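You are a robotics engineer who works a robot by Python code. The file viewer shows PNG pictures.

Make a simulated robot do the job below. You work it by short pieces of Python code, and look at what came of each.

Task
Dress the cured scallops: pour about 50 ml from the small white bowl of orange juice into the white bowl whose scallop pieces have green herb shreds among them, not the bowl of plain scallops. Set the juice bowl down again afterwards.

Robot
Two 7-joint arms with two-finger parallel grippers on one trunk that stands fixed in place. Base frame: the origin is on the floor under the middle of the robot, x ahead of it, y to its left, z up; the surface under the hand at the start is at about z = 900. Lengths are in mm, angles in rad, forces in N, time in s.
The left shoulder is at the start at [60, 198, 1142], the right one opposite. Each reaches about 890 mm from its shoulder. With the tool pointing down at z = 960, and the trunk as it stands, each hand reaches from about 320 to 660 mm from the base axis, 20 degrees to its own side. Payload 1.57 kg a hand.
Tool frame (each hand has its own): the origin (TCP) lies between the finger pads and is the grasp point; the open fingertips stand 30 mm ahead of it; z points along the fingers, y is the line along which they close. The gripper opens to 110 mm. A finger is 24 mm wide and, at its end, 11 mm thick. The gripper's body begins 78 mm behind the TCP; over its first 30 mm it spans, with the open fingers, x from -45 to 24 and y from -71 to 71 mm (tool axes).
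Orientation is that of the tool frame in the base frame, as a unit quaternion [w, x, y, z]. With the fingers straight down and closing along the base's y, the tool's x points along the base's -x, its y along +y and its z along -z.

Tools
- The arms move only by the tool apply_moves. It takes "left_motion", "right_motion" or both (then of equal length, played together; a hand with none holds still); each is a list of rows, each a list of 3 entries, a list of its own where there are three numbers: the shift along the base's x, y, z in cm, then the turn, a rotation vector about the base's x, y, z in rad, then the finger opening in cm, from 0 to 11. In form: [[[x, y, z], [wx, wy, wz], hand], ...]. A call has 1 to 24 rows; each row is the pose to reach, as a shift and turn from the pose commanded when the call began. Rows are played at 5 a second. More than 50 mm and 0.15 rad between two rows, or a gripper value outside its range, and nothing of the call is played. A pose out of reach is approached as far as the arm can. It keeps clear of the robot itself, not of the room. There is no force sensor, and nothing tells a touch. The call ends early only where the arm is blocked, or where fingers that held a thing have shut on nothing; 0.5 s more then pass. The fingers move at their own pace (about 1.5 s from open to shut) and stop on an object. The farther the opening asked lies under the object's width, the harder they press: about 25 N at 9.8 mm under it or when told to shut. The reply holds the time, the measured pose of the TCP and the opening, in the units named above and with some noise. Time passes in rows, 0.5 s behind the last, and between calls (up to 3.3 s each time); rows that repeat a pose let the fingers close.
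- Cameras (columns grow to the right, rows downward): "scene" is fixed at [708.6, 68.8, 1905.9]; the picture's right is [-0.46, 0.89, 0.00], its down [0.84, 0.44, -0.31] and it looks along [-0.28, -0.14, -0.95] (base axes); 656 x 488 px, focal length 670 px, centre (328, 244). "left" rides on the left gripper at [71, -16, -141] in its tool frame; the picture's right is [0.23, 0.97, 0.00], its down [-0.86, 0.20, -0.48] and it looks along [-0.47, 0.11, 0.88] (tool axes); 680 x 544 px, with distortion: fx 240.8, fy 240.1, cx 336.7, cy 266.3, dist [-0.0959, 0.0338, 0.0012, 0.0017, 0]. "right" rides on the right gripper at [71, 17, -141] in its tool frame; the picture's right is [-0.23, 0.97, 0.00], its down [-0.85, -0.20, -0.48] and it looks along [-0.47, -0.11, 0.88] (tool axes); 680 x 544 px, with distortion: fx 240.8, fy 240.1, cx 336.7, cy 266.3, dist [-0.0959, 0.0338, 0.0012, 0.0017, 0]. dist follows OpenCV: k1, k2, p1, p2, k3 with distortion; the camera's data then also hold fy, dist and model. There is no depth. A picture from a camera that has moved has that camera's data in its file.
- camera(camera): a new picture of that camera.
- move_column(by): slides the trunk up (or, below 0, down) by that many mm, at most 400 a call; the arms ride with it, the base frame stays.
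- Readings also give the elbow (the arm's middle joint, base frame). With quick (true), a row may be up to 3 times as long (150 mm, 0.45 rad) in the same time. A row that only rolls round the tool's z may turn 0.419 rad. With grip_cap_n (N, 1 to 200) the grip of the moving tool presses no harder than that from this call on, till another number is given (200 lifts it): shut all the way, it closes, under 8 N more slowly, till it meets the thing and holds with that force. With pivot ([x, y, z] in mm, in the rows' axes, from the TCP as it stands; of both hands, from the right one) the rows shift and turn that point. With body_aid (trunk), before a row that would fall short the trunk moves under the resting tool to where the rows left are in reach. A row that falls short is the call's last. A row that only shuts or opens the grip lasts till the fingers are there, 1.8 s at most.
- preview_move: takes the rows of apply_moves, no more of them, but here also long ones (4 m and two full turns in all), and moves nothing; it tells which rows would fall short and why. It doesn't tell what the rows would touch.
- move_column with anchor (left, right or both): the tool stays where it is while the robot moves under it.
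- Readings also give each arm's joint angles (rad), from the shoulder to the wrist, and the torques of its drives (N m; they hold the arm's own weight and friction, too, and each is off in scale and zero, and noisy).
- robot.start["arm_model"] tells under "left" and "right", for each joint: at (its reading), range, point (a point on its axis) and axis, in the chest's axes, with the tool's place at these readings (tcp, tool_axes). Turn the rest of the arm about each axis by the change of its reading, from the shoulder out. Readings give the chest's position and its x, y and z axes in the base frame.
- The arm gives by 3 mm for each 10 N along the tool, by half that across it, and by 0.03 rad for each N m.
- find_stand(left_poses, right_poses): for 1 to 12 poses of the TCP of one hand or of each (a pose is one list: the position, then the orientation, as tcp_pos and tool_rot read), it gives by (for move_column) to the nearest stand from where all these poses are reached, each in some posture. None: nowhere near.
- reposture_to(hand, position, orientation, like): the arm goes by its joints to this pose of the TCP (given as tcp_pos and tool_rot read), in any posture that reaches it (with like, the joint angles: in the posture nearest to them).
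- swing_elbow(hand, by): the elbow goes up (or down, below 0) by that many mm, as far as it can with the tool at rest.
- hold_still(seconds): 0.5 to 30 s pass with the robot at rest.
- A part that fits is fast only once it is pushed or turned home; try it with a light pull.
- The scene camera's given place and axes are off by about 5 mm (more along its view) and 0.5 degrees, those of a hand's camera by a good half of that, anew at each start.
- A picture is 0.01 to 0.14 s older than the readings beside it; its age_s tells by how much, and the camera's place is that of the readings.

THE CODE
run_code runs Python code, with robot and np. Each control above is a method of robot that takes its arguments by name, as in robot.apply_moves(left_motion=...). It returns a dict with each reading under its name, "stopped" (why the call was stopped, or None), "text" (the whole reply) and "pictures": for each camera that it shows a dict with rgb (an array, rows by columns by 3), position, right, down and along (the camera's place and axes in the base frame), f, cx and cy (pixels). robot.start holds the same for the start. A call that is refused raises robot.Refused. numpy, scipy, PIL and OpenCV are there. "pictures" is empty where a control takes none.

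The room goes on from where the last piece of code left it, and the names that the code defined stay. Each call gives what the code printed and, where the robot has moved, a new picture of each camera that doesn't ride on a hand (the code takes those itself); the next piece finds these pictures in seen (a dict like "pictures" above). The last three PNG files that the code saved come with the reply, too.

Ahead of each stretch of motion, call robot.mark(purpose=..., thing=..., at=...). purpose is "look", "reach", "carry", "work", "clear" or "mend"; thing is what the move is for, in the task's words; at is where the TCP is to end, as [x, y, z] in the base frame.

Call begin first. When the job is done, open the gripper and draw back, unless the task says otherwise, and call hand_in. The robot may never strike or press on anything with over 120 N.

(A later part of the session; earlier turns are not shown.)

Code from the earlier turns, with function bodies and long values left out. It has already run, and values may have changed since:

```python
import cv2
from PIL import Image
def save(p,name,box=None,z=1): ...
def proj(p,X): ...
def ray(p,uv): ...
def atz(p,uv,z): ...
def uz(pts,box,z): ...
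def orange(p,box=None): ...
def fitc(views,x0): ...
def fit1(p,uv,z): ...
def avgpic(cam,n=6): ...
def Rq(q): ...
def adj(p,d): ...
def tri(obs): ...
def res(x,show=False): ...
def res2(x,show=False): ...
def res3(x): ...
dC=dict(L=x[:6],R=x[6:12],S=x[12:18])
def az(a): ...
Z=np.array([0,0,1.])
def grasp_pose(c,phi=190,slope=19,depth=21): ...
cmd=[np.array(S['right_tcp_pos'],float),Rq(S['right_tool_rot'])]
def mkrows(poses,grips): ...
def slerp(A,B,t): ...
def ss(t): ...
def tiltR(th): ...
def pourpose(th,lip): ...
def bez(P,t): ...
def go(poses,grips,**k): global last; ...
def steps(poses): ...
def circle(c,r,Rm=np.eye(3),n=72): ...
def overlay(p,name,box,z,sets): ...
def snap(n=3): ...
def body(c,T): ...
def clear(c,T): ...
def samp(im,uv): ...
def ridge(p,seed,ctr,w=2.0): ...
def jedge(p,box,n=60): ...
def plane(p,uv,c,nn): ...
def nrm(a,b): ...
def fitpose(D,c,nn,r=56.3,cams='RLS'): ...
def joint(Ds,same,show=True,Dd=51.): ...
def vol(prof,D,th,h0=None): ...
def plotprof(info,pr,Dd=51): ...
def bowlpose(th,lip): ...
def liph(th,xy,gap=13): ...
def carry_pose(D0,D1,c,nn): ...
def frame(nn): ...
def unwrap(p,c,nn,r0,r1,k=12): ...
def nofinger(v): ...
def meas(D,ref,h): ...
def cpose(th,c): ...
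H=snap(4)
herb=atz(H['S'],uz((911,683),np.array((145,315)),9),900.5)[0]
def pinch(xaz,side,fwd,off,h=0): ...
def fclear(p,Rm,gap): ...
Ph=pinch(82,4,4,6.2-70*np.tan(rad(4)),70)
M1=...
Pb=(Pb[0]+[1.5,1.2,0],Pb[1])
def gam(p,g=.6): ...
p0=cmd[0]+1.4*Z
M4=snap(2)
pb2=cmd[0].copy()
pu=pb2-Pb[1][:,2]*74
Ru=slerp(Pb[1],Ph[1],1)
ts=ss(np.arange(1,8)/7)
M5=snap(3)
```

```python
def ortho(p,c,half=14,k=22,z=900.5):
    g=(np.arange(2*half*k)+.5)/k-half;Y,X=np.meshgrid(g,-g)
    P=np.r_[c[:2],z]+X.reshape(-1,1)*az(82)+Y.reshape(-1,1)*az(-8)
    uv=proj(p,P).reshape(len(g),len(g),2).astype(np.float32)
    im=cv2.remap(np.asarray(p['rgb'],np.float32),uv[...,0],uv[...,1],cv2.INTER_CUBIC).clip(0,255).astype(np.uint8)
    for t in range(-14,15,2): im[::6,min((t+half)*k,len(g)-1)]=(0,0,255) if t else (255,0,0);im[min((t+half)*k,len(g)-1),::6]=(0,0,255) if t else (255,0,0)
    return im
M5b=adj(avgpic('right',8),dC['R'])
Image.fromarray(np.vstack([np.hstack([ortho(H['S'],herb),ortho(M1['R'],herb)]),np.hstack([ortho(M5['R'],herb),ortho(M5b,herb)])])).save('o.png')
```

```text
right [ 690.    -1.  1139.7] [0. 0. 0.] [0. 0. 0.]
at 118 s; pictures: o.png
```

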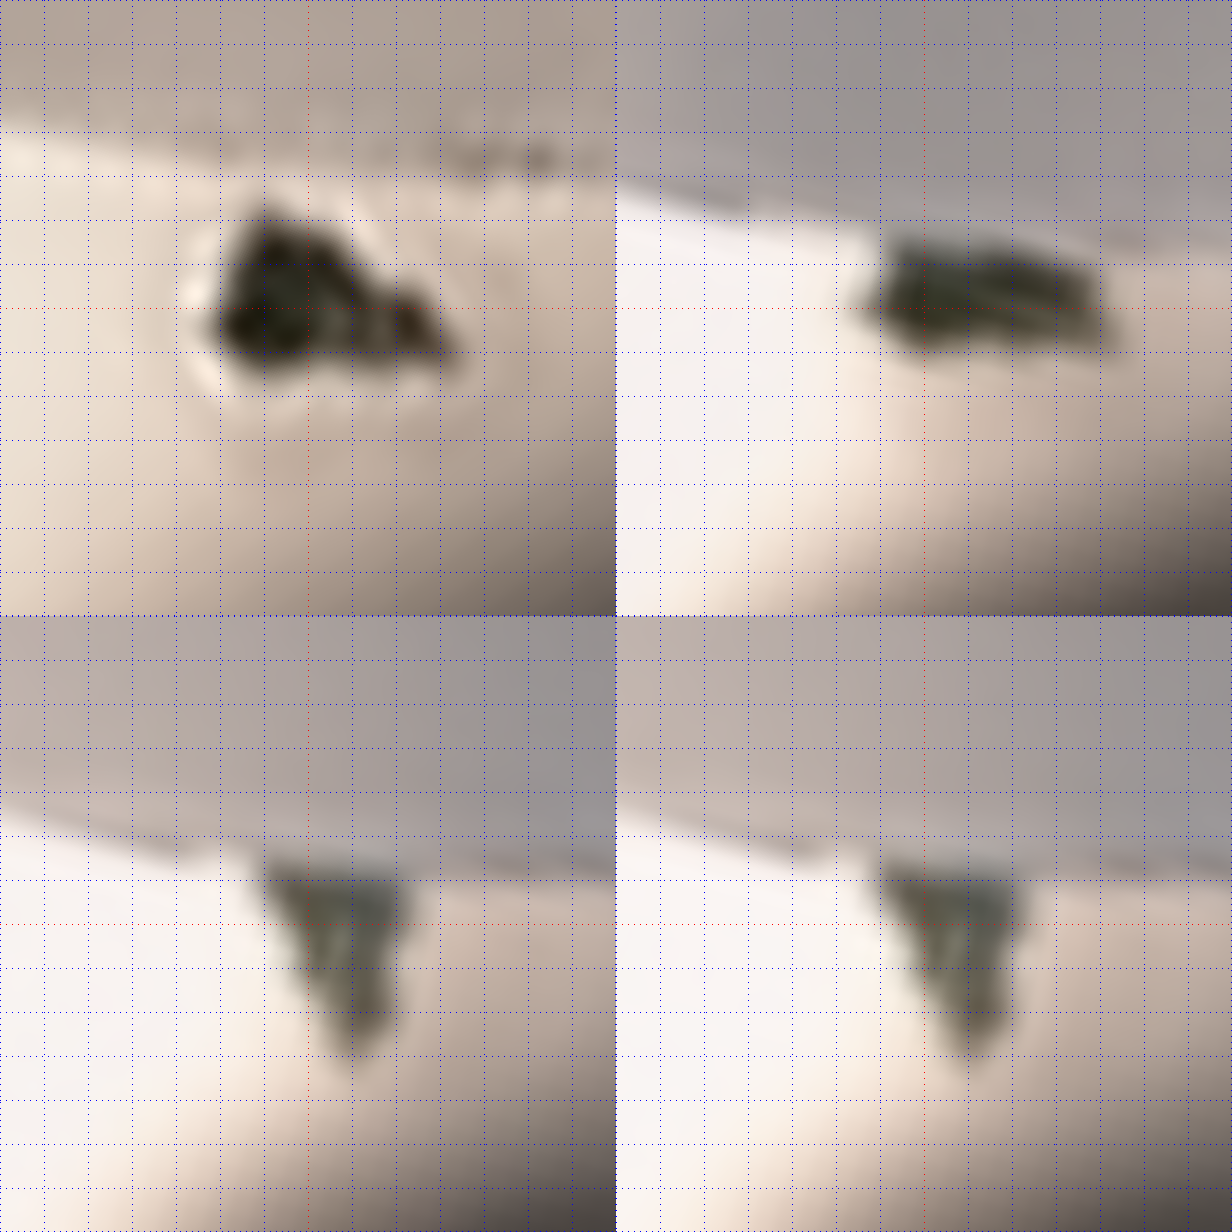

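```python
Rb=pinch(82,3.2,0.2,0)[1]
pb3=np.array([pb2[0],pb2[1],928.8]);p0,R0_=cmd[0].copy(),cmd[1].copy()
ts=ss(np.arange(1,11)/10)
poses=[(np.r_[p0[0]+(pb3[0]-p0[0])*ss(t/.6),(p0+(pb3-p0)*t)[1:]],slerp(R0_,Rb,ss(t/.6))) for t in ts]
print([fclear(*P,16) for P in poses[3:]])
pv=robot.preview_move(right_motion=mkrows(poses,1.6))['text'];print(pv)
if 'every row' in pv:
    robot.mark(purpose='mend',thing='green herb shred on the counter',at=pb3.round(1).tolist())
    go(poses+[poses[-1]],[1.6]*10+[.62],grip_cap_n=2)
    M6=snap(2)
    save(gam(M6['R'],.75),'r0.png',(270,190,420,320),8)
```

```text
[{'plate': 19.4, 'bowl': 2.7}, {'plate': 8.9, 'bowl': 2.8}, {'plate': 1.4, 'bowl': 2.6}, {'plate': 1.6, 'bowl': 2.5}, {'plate': 1.7, 'bowl': 2.4}, {'plate': 1.7, 'bowl': 2.3}, {'plate': 1.8, 'bowl': 2.3}]
every row is in reach
stopped None t 129.3 tcp [670.7, -86.1, 931.1] err [-2.  -1.1  2.3] [-0.03  0.15  0.2 ] gap 13.6
[-0.473, 1.293, -0.745, 0.757, 0.325, 1.297, 1.792] [-6.29, -17.2, -1.72, -6.95, -0.03, -0.95, 0.14] [341.9, -112.8, 1238.7] [493.2, 203.3, 1167.2] [3.1, 0.5, 1142.1]
right [ 697.8   -9.  1066.7] [0. 0. 0.] [0. 0. 0.]
left [ 424.4  185.9 1307.3] [0. 0. 0.] [0. 0. 0.]
scene [ 708.6   68.8 1905.9] [0. 0. 0.] [0. 0. 0.]
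at 131 s; pictures: scene, r0.png
```

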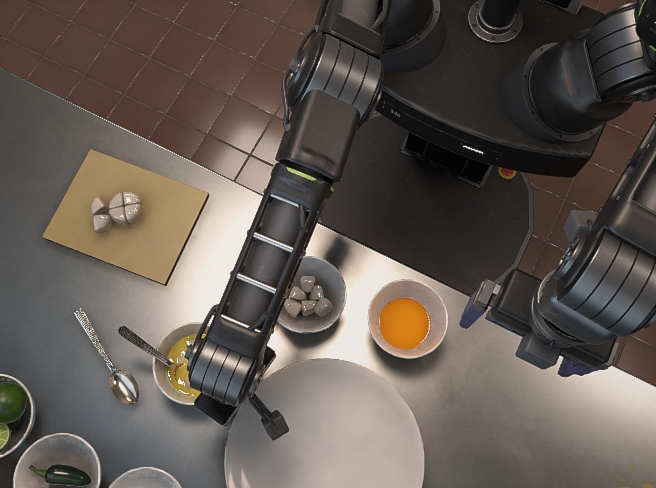

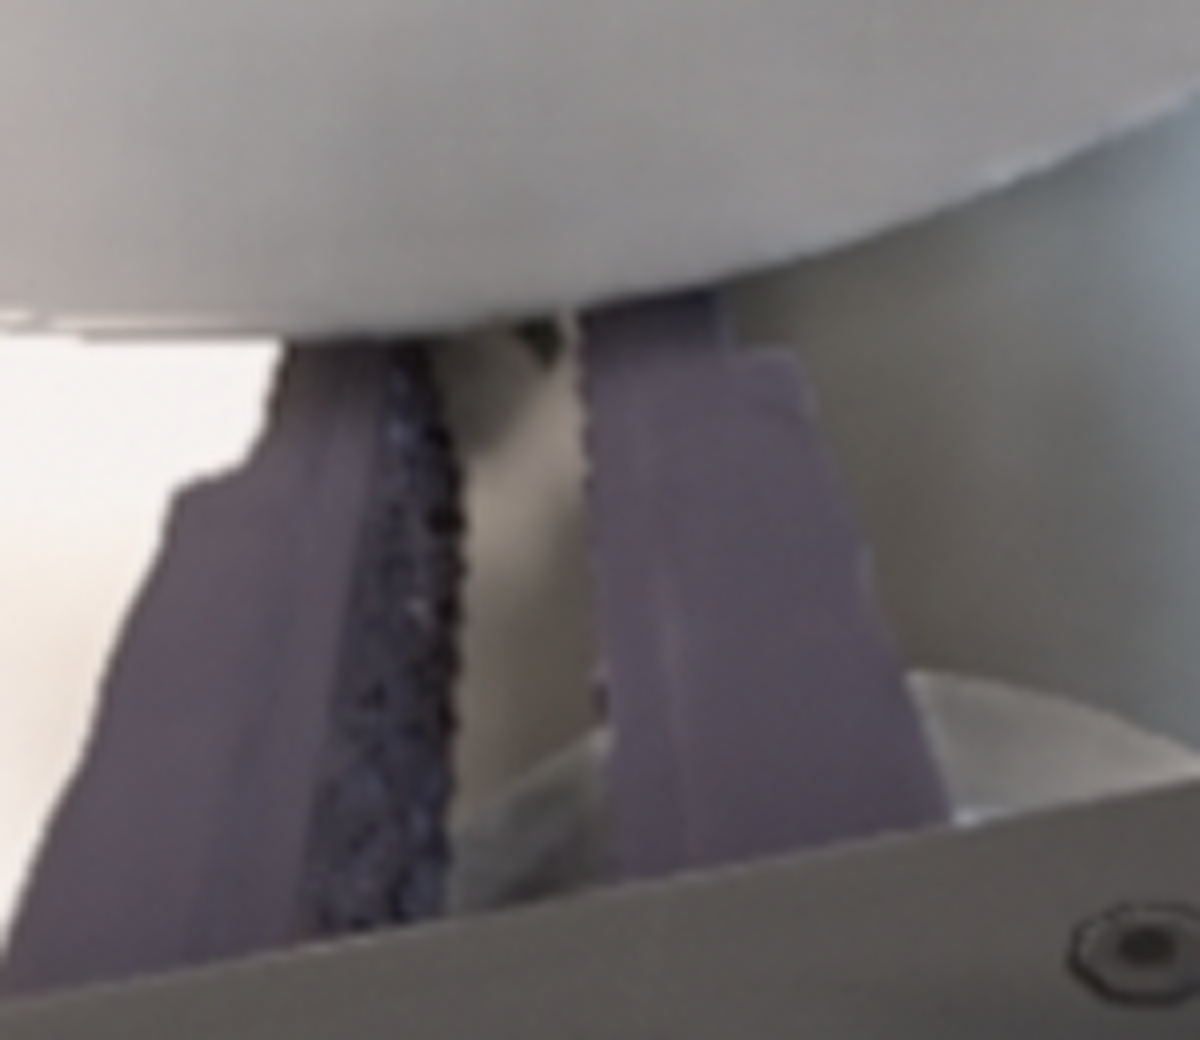

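```python
a=robot.camera(camera='right')['pictures']['right']
p0=cmd[0]+[0,1.0,0.5]
go([(p0,Rb)]*3,.62,grip_cap_n=3)
M7=snap(2)
save(gam(a,.75),'r1.png',(270,190,420,320),8);save(gam(M7['R'],.75),'r0.png',(270,190,420,320),8)
```

```text
stopped None t 135.3 tcp [671.6, -85.0, 929.9] err [-1.1 -1.   0.6] [ 0.12 -0.04 -0.12] gap 7.9
[-0.475, 1.293, -0.745, 0.759, 0.326, 1.292, 1.798] [-8.23, -17.67, -1.15, -7.22, 0.32, -0.2, 0.11] [341.9, -112.8, 1238.7] [493.4, 201.5, 1165.9] [3.6, 0.3, 1142.0]
right [ 699.2   -9.  1067.5] [0.   0.05 0.  ] [0.0001 0.     0.    ]
left [ 424.6  185.7 1307.3] [0. 0. 0.] [0.     0.0001 0.    ]
scene [ 708.6   68.8 1905.9] [0. 0. 0.] [0. 0. 0.]
at 137 s; pictures: scene, r1.png, r0.png
```

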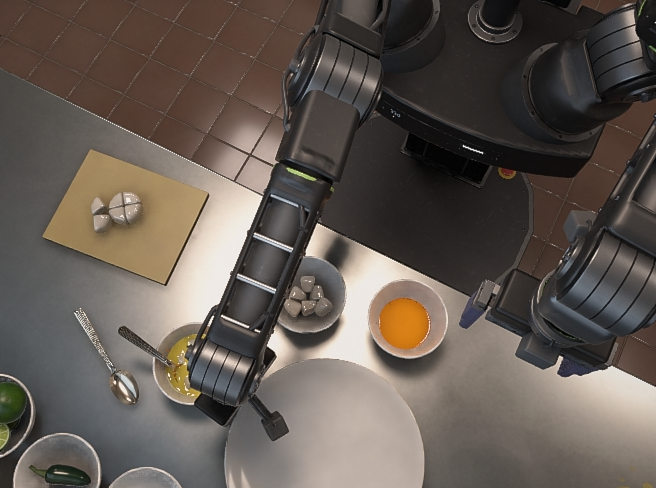

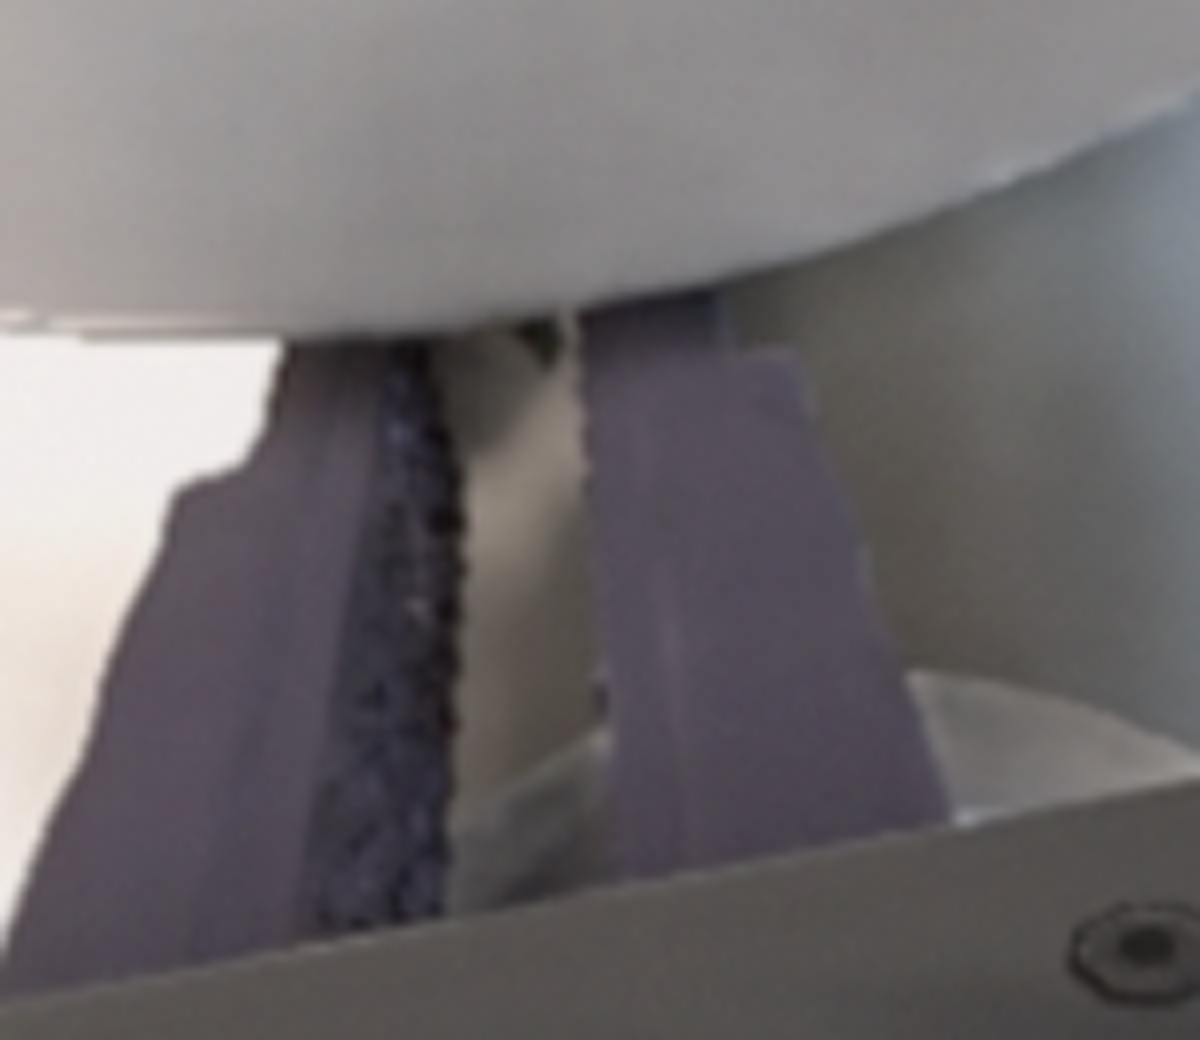

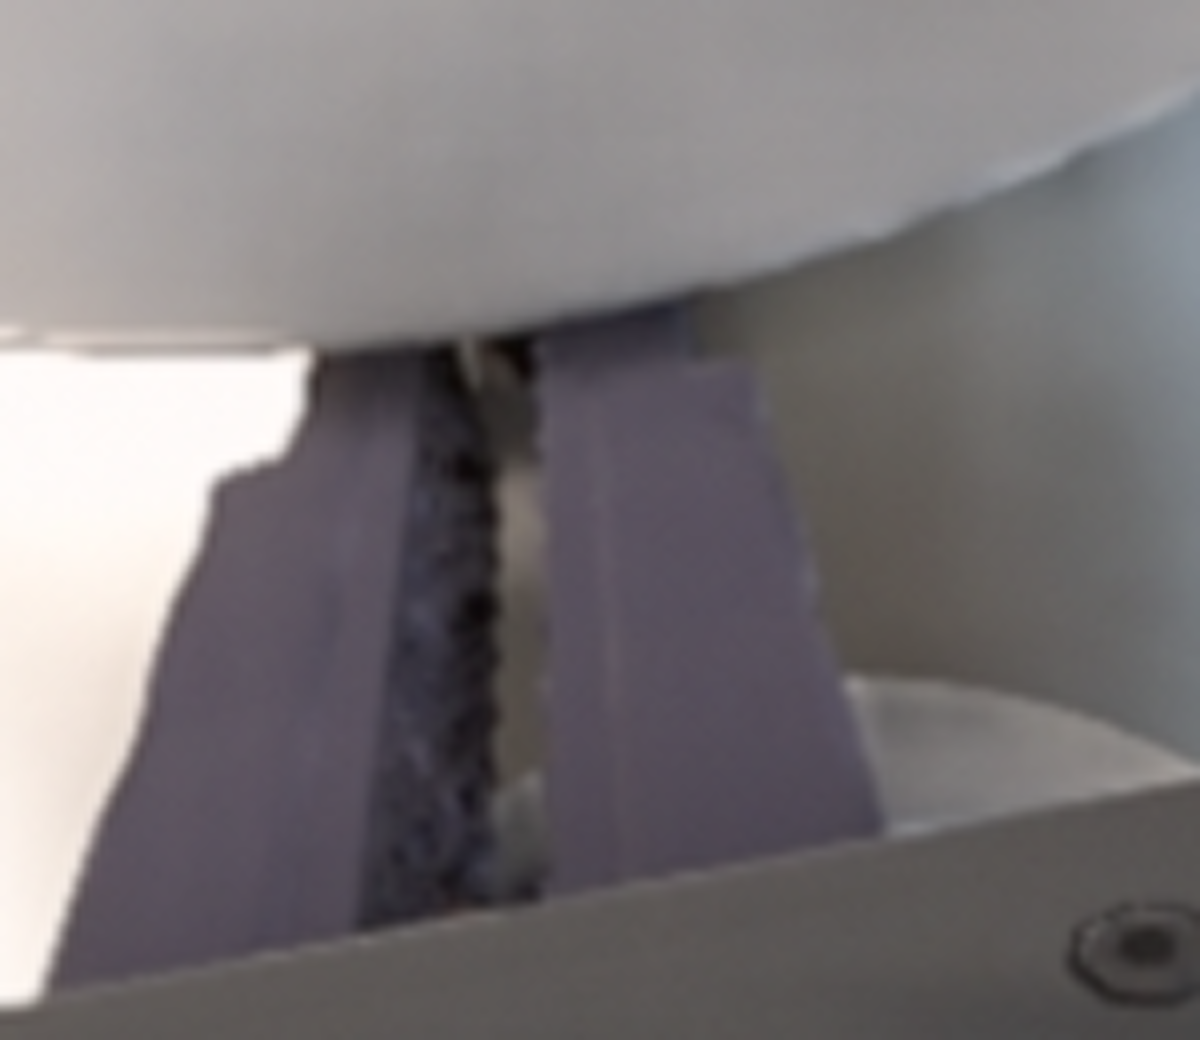

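```python
pb4=cmd[0].copy()
go([(pb4-Rb[:,2]*22*t,Rb) for t in ss(np.arange(1,6)/5)],.62)
M8=snap(2)
save(gam(M8['R'],.75),'r0.png',(270,190,420,320),8)
```

```text
stopped None t 142.3 tcp [670.6, -83.4, 951.8] err [-2.2 -0.6  0.5] [ 0.05  0.05 -0.12] gap 5.9
[-0.482, 1.271, -0.747, 0.737, 0.319, 1.337, 1.805] [-7.29, -19.71, -1.98, -7.43, -0.08, -0.11, 0.04] [338.9, -110.2, 1243.5] [493.5, 201.7, 1165.8] [2.8, 1.0, 1141.2]
right [ 698.3   -5.3 1088.9] [0.05 0.   0.  ] [0. 0. 0.]
left [ 424.7  185.9 1307.2] [0.   0.   0.05] [0. 0. 0.]
scene [ 708.6   68.8 1905.9] [0. 0. 0.] [0. 0. 0.]
at 144 s; pictures: scene, r0.png
```

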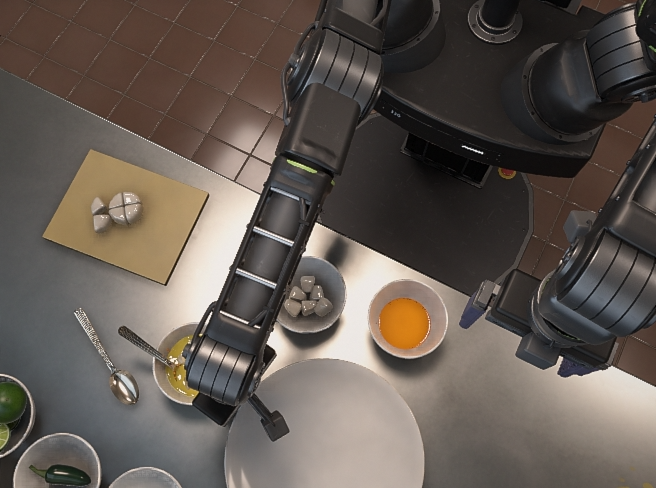

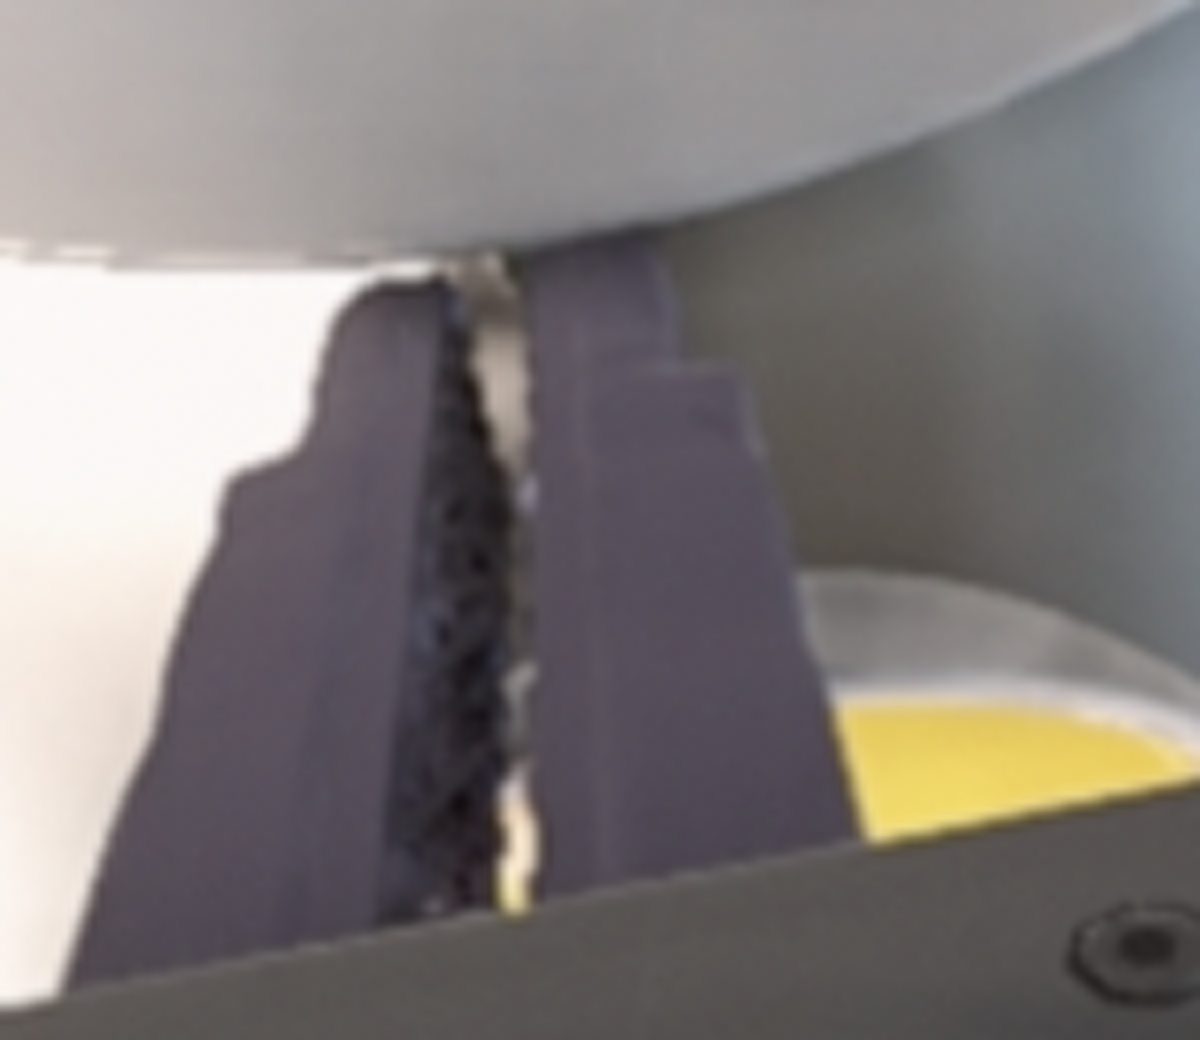

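```python
pb5=pb4+[1.0,0.3,0.4];p0=cmd[0].copy()
ts=ss(np.arange(1,8)/7)
go([(p0+(pb5-p0)*t,Rb) for t in ts]+[(pb5,Rb)]*3,[1.4]*8+[.55]*2,grip_cap_n=3)
M9=snap(2)
save(gam(M9['R'],.6),'r0.png',(300,205,370,275),14)
```

```text
stopped None t 150.2 tcp [673.0, -84.0, 930.6] err [-0.7 -0.3  0.9] [0.06 0.22 0.04] gap 4.6
[-0.466, 1.299, -0.738, 0.738, 0.321, 1.306, 1.803] [-6.98, -18.31, -1.82, -6.77, -0.05, 0.16, 0.1] [342.7, -109.3, 1235.5] [493.5, 201.8, 1165.7] [2.8, 1.1, 1141.2]
right [ 700.3   -8.9 1068.6] [0. 0. 0.] [0. 0. 0.]
left [ 424.6  186.  1307.2] [0. 0. 0.] [0. 0. 0.]
scene [ 708.6   68.8 1905.9] [0. 0. 0.] [0. 0. 0.]
at 152 s; pictures: scene, r0.png
```

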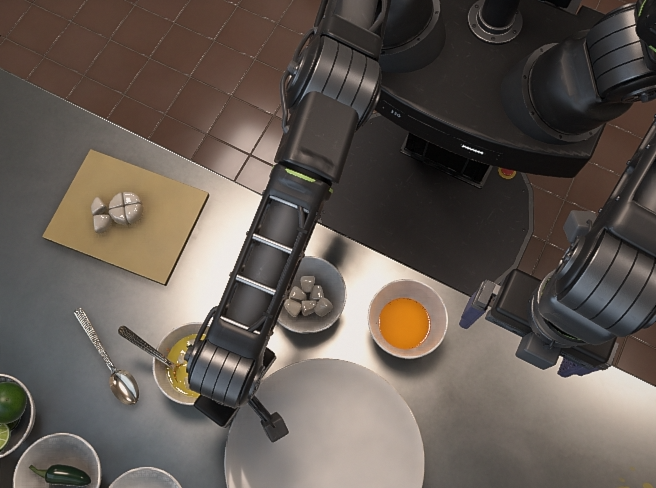

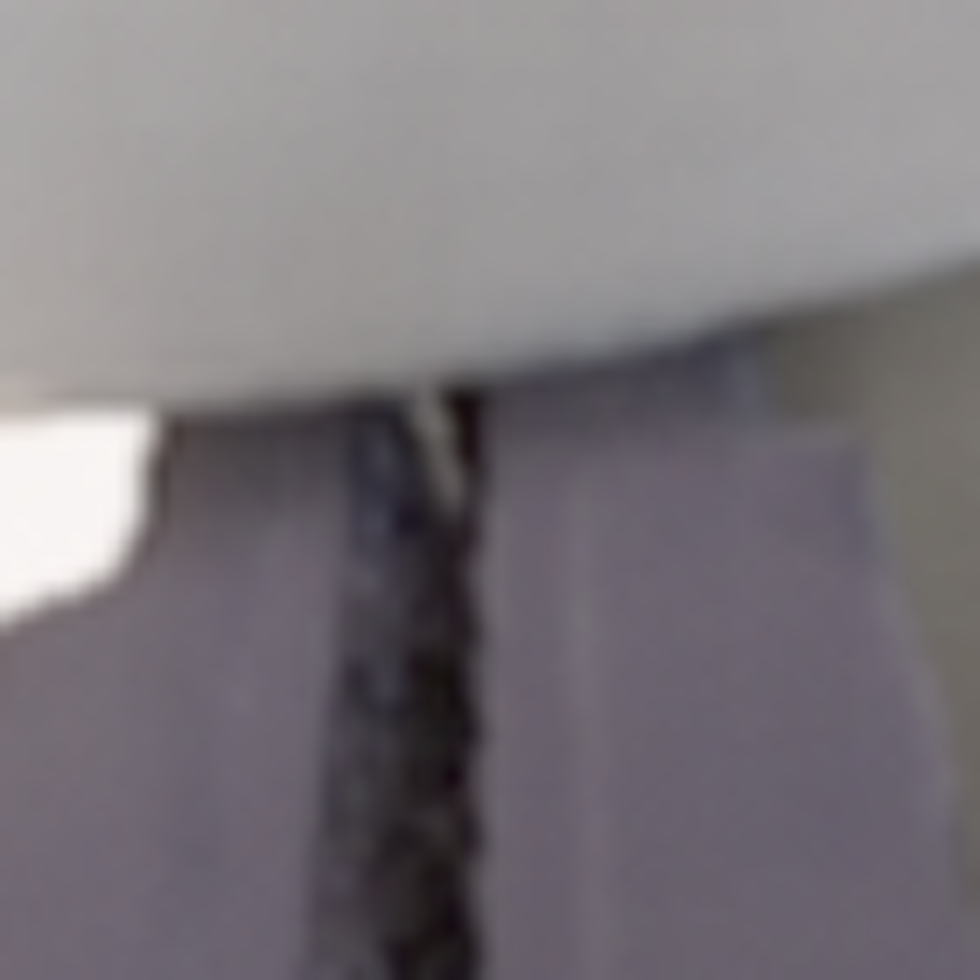

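```python
go([(pb5-Rb[:,2]*22*t,Rb) for t in ss(np.arange(1,6)/5)],.55)
M10=snap(2)
save(gam(M10['R'],.6),'r0.png',(300,205,370,275),14);save(gam(M8['R'],.6),'r1.png',(300,205,370,275),14)
```

```text
stopped None t 156.6 tcp [672.5, -84.5, 953.2] err [-1.3 -2.   1.5] [0.06 0.22 0.04] gap 4.9
[-0.471, 1.278, -0.742, 0.716, 0.312, 1.349, 1.808] [-7.18, -19.4, -1.73, -7.2, 0.0, -0.01, 0.07] [340.0, -112.5, 1242.7] [493.5, 201.7, 1165.8] [2.8, 1.0, 1141.2]
right [ 701.2   -7.4 1090.4] [0.   0.   0.05] [0.0001 0.0001 0.    ]
left [ 424.7  185.9 1307.3] [0. 0. 0.] [0. 0. 0.]
scene [ 708.6   68.8 1905.9] [0. 0. 0.] [0. 0. 0.]
at 158 s; pictures: scene, r0.png, r1.png
```

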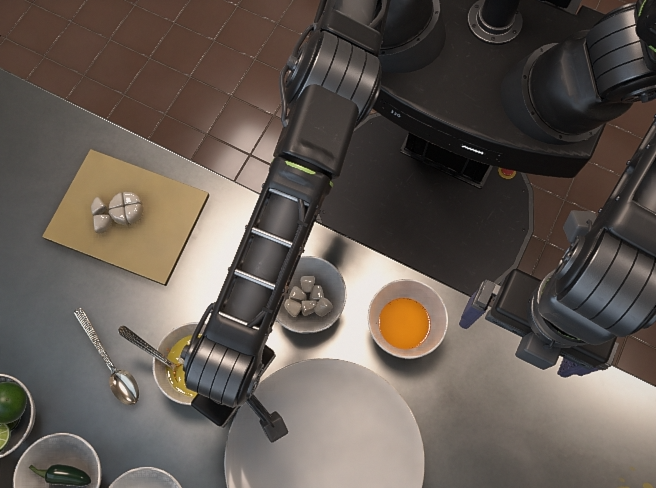

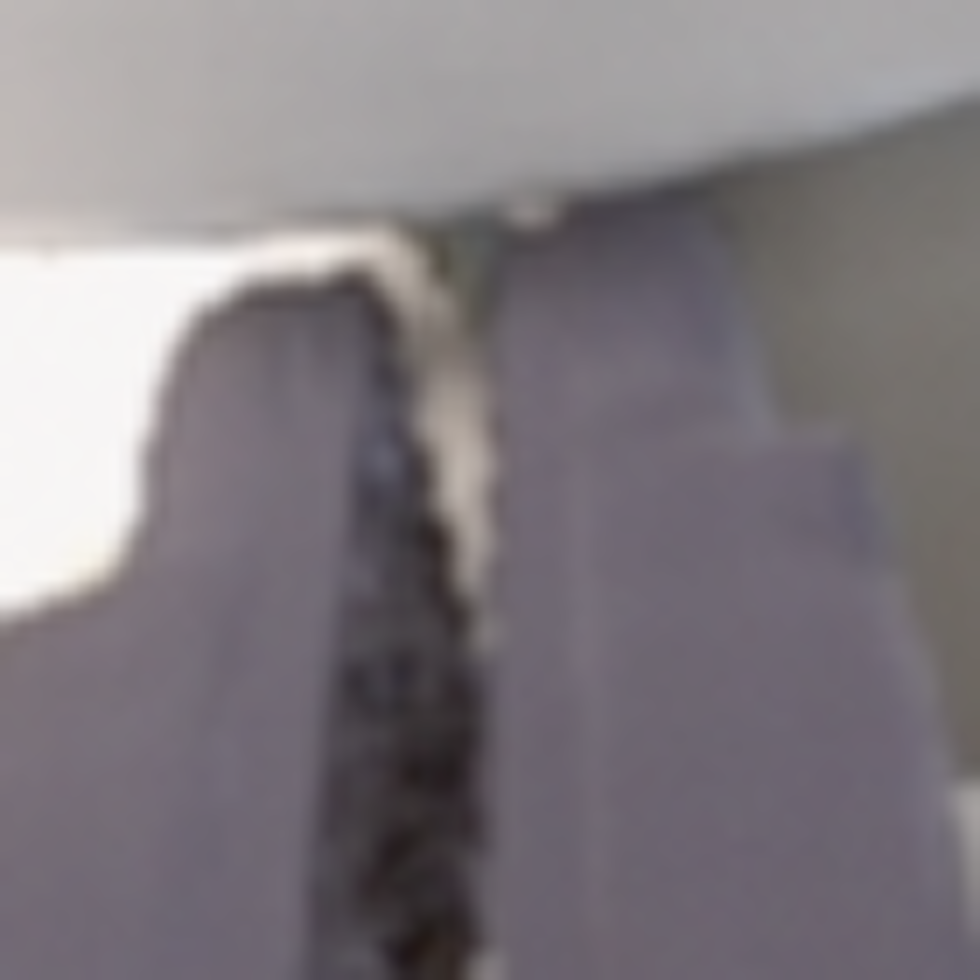

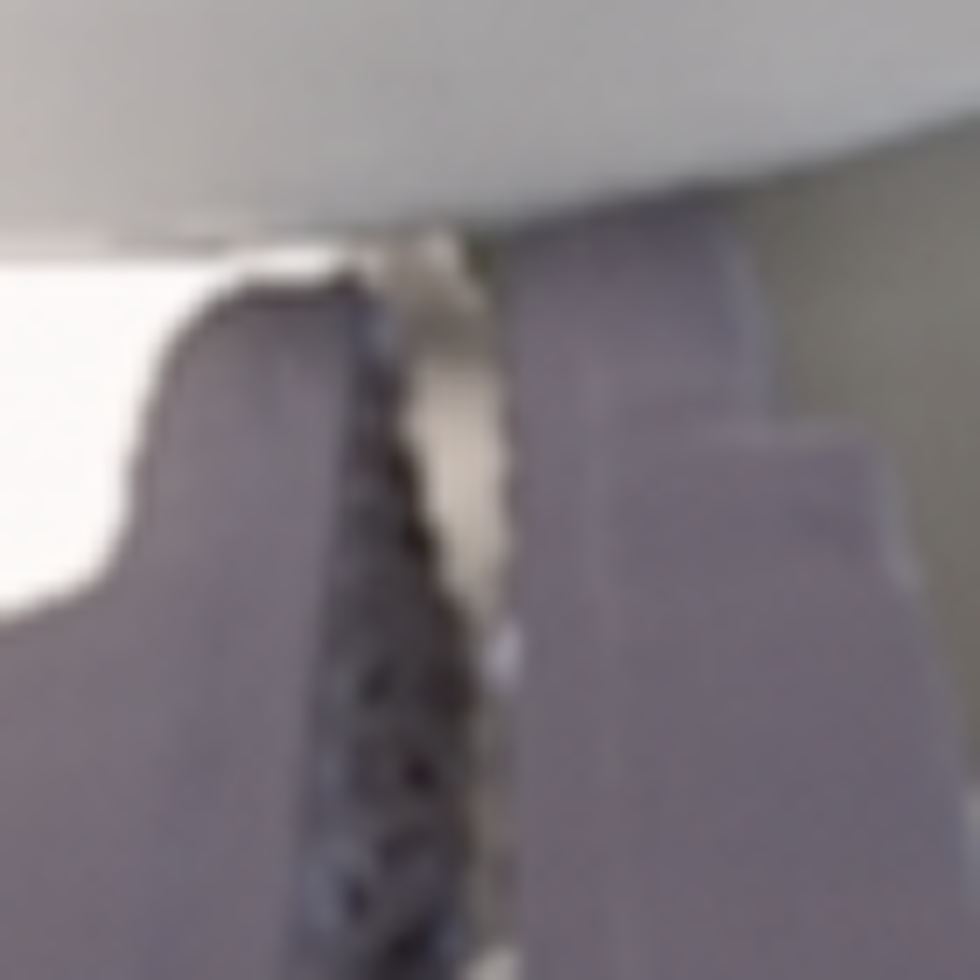

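```python
Rb2=pinch(82,2.0,0.2,0)[1]
pb6=pb5+[-0.2,0.3,-0.1];p0=cmd[0].copy()
ts=ss(np.arange(1,8)/7)
go([(p0+(pb6-p0)*t,slerp(Rb,Rb2,t)) for t in ts]+[(pb6,Rb2)]*3,[1.4]*8+[.74]*2,grip_cap_n=3)
M11=snap(2)
save(gam(M11['R'],.6),'r0.png',(300,205,370,275),14)
```

```text
stopped None t 164.3 tcp [673.8, -83.0, 930.2] err [0.3 0.4 0.6] [-0.17  0.15 -0.12] gap 6.2
[-0.464, 1.288, -0.726, 0.754, 0.323, 1.293, 1.796] [-6.57, -17.87, -1.84, -6.78, -0.06, -0.3, 0.08] [344.2, -110.1, 1235.4] [493.4, 201.8, 1165.7] [2.5, 1.0, 1141.2]
right [ 700.2  -10.  1068.7] [0. 0. 0.] [0. 0. 0.]
left [ 424.6  186.  1307.3] [0. 0. 0.] [0. 0. 0.]
scene [ 708.6   68.8 1905.9] [0. 0. 0.] [0. 0. 0.]
at 166 s; pictures: scene, r0.png
```

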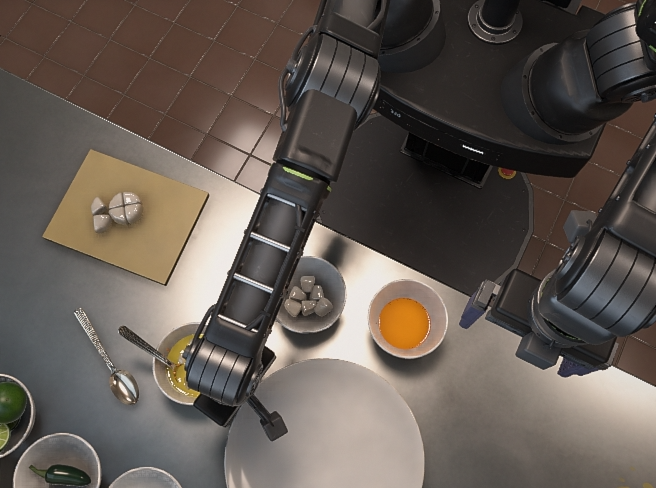

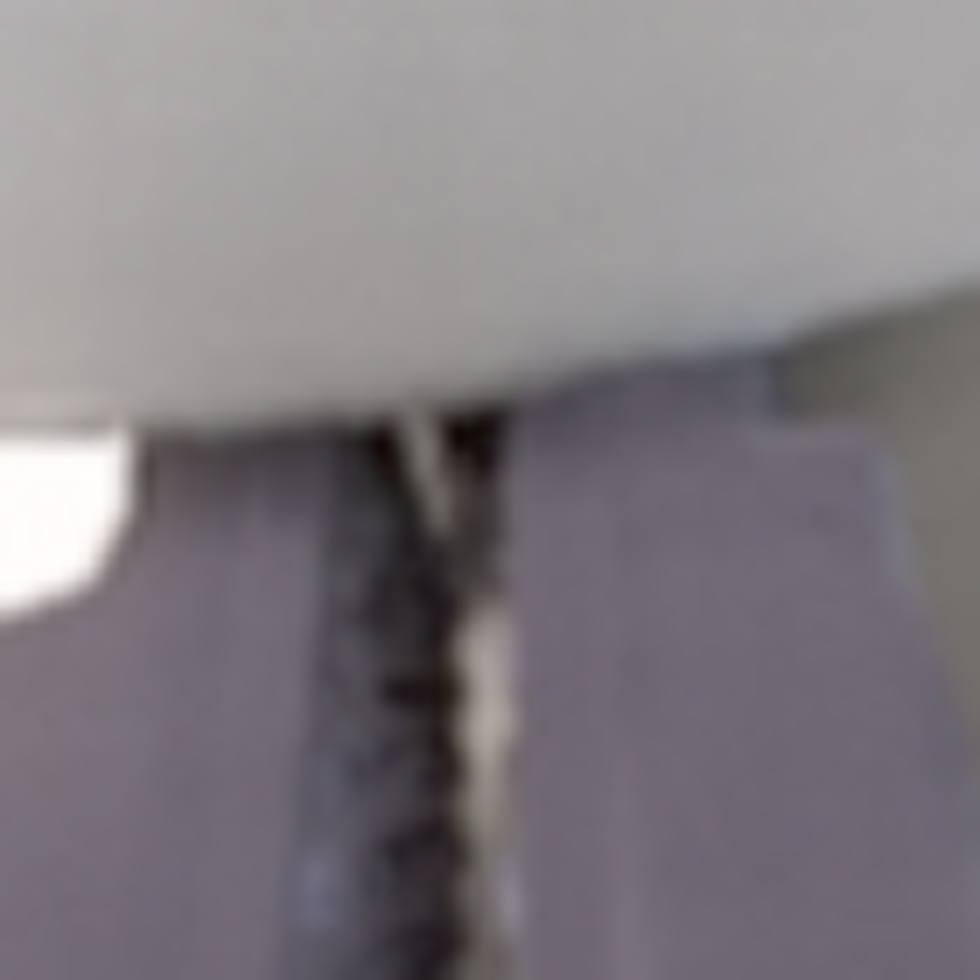

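```python
go([(pb6-Rb2[:,2]*12*t,Rb2) for t in ss(np.arange(1,6)/5)],.74)
M12=snap(2)
save(gam(M12['R'],.6),'r0.png',(300,205,370,275),14)
```

```text
stopped None t 170.8 tcp [672.7, -83.2, 941.8] err [-0.8 -0.2  0.2] [-0.1  -0.1  -0.03] gap 7.6
[-0.475, 1.267, -0.728, 0.763, 0.321, 1.3, 1.796] [-6.79, -18.8, -1.93, -8.08, 0.02, 0.03, 0.08] [340.2, -114.2, 1244.9] [493.5, 201.7, 1165.8] [2.8, 1.0, 1141.2]
right [ 699.    -8.3 1080. ] [0.   0.   0.05] [0. 0. 0.]
left [ 424.7  185.9 1307.3] [0. 0. 0.] [0. 0. 0.]
scene [ 708.6   68.8 1905.9] [0. 0. 0.] [0. 0. 0.]
at 172 s; pictures: scene, r0.png
```

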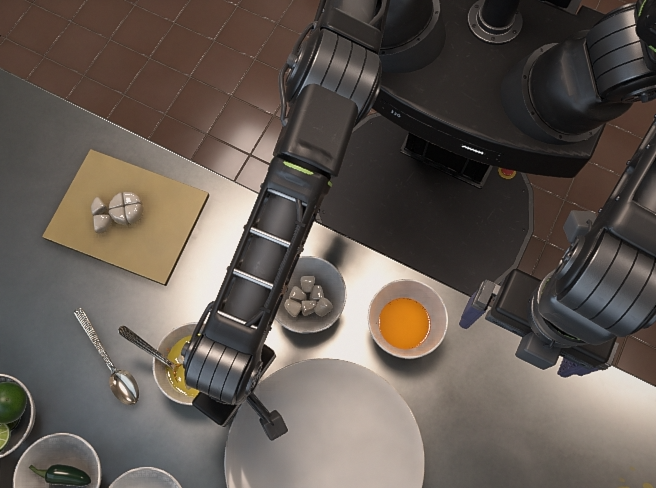

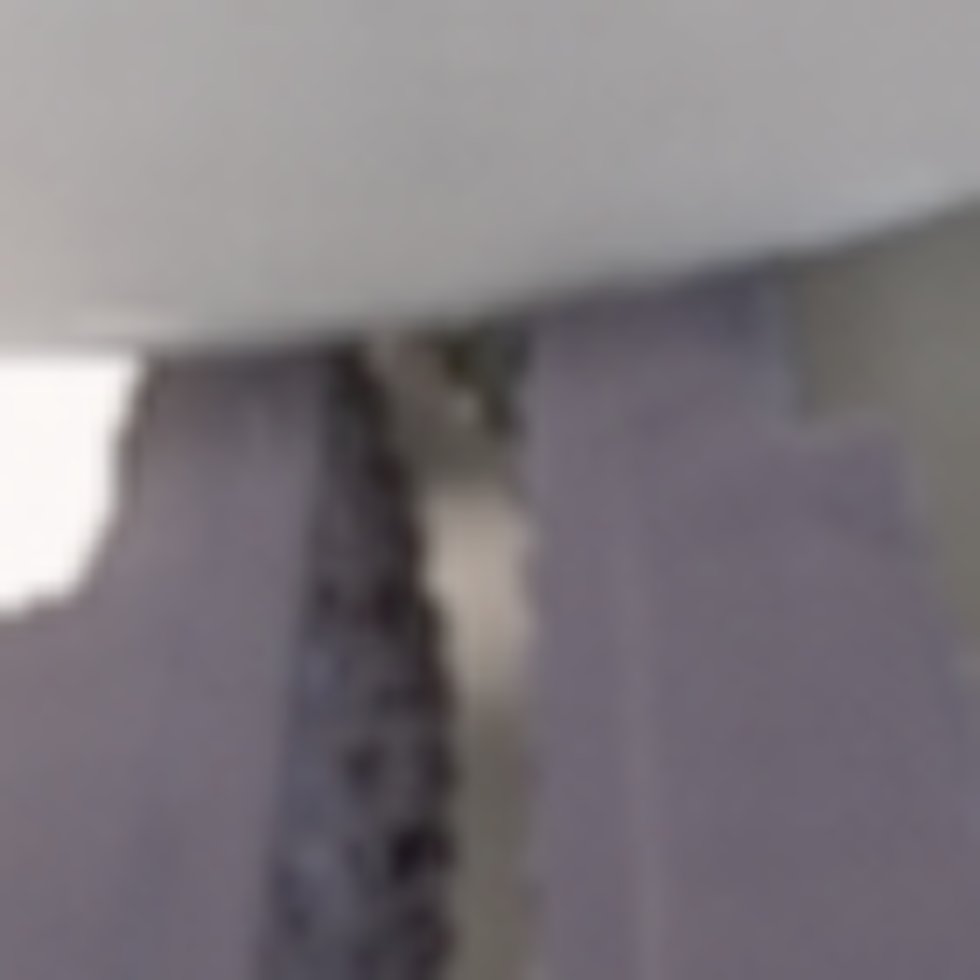

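```python
pb7=pb6+[0.4,0,-0.3];p0=cmd[0].copy()
down=[(p0+(pb7-p0)*t,Rb2) for t in ss(np.arange(1,7)/6)]
up=[(pb7-Rb2[:,2]*14*t,Rb2) for t in ss(np.arange(1,7)/6)]
go(down+[(pb7,Rb2)]*4+up,[1.2]*7+[.68]*9,grip_cap_n=200)
M13=snap(2)
save(gam(M13['R'],.6),'r0.png',(300,205,370,275),14)
```

```text
stopped None t 179.7 tcp [671.8, -82.1, 943.0] err [-2.1  0.8 -0.3] [-0.02 -0.02 -0.12] gap 7.4
[-0.471, 1.267, -0.726, 0.759, 0.318, 1.304, 1.798] [-7.46, -19.35, -1.7, -7.55, -0.02, 0.07, 0.1] [340.2, -114.2, 1244.9] [493.5, 201.7, 1165.8] [2.8, 1.0, 1141.2]
right [ 700.    -9.5 1080.8] [0.   0.   0.05] [0.0001 0.     0.    ]
left [ 424.6  185.9 1307.3] [0. 0. 0.] [0. 0. 0.]
scene [ 708.6   68.8 1905.9] [0. 0. 0.] [0. 0. 0.]
at 181 s; pictures: scene, r0.png
```

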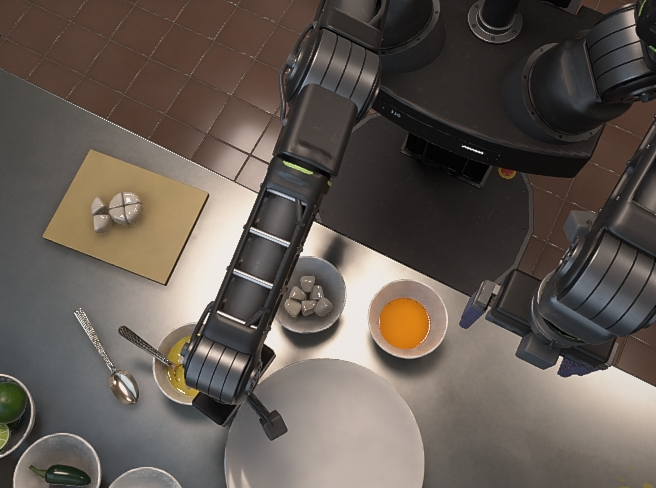

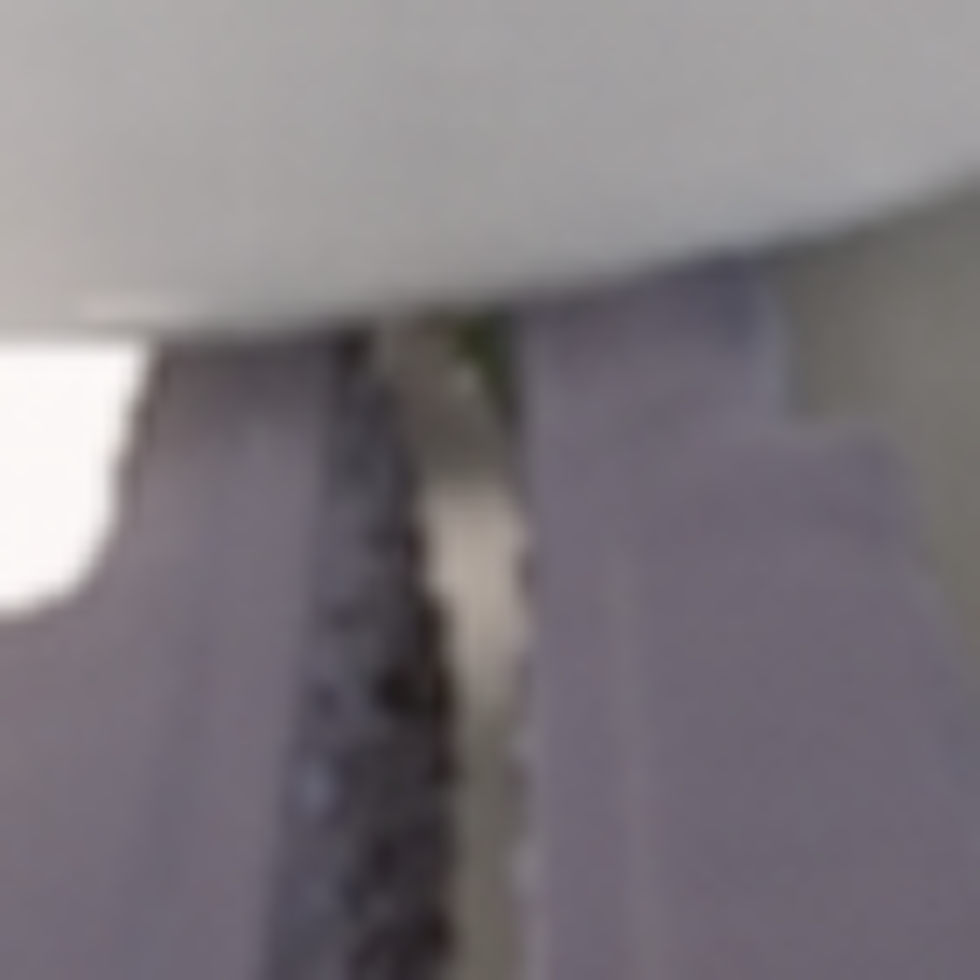

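```python
p0=cmd[0].copy()
down=[(p0+(pb7-p0)*t,Rb2) for t in ss(np.arange(1,7)/6)]
go(down+[(pb7,Rb2)]*4+up,[1.2]*7+[.58]*9)
M14=snap(2)
save(gam(M14['R'],.6),'r0.png',(300,205,370,275),14)
```

```text
stopped None t 188.8 tcp [672.6, -83.6, 943.9] err [-1.3 -0.7  0.6] [-0.18 -0.01  0.05] gap 6.8
[-0.485, 1.283, -0.777, 0.752, 0.368, 1.316, 1.78] [-6.74, -19.03, -2.04, -7.79, -0.02, 0.05, 0.11] [340.5, -111.3, 1244.1] [493.5, 201.7, 1165.8] [3.6, 1.5, 1143.1]
right [ 699.6   -9.  1083.2] [0.05 0.05 0.  ] [0.     0.0001 0.    ]
left [ 424.7  185.9 1307.2] [0. 0. 0.] [0. 0. 0.]
scene [ 708.6   68.8 1905.9] [0. 0. 0.] [0. 0. 0.]
at 190 s; pictures: scene, r0.png
```

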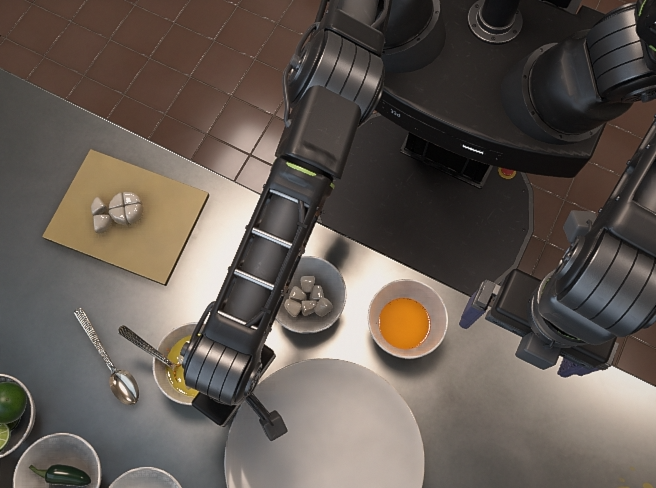

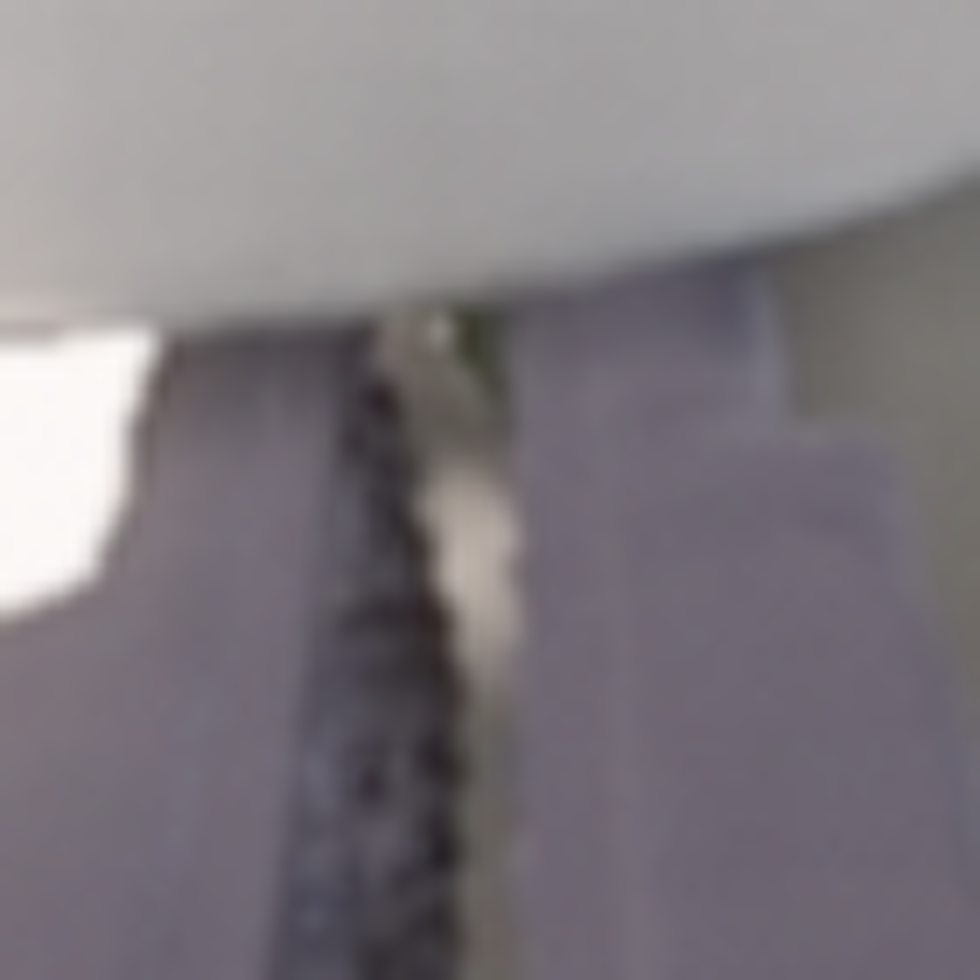

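```python
p0=cmd[0].copy()
down=[(p0+(pb7-p0)*t,Rb2) for t in ss(np.arange(1,7)/6)]
pu=pb7+[-3,4.0,76]
ts=ss(np.arange(1,13)/12)
up=[(np.r_[pb7[0]-3*ss((t-.4)/.6),(pb7+(pu-pb7)*t)[1:]],slerp(Rb2,Ph[1],ss((t-.3)/.7))) for t in ts]
go(down+[(pb7,Rb2)]*4+up,[1.2]*7+[.48]*15)
M15=snap(2)
save(gam(M15['R'],.75),'r0.png',(260,170,400,290),8)
```

```text
stopped None t 198.9 tcp [669.3, -79.7, 1005.6] err [-1.6 -0.3  0.3] [-0.17  0.23 -0.19] gap 5.6
[-0.583, 1.178, -0.815, 0.82, 0.311, 1.332, 1.808] [-6.76, -18.08, -2.23, -7.65, -0.05, -0.09, 0.11] [319.9, -100.5, 1277.9] [493.5, 201.7, 1165.7] [3.6, 1.5, 1143.1]
right [ 688.2    0.4 1142.4] [0.   0.   0.05] [0.0001 0.     0.    ]
left [ 424.7  186.  1307.2] [0. 0. 0.] [0. 0. 0.]
scene [ 708.6   68.8 1905.9] [0. 0. 0.] [0. 0. 0.]
at 201 s; pictures: scene, r0.png
```

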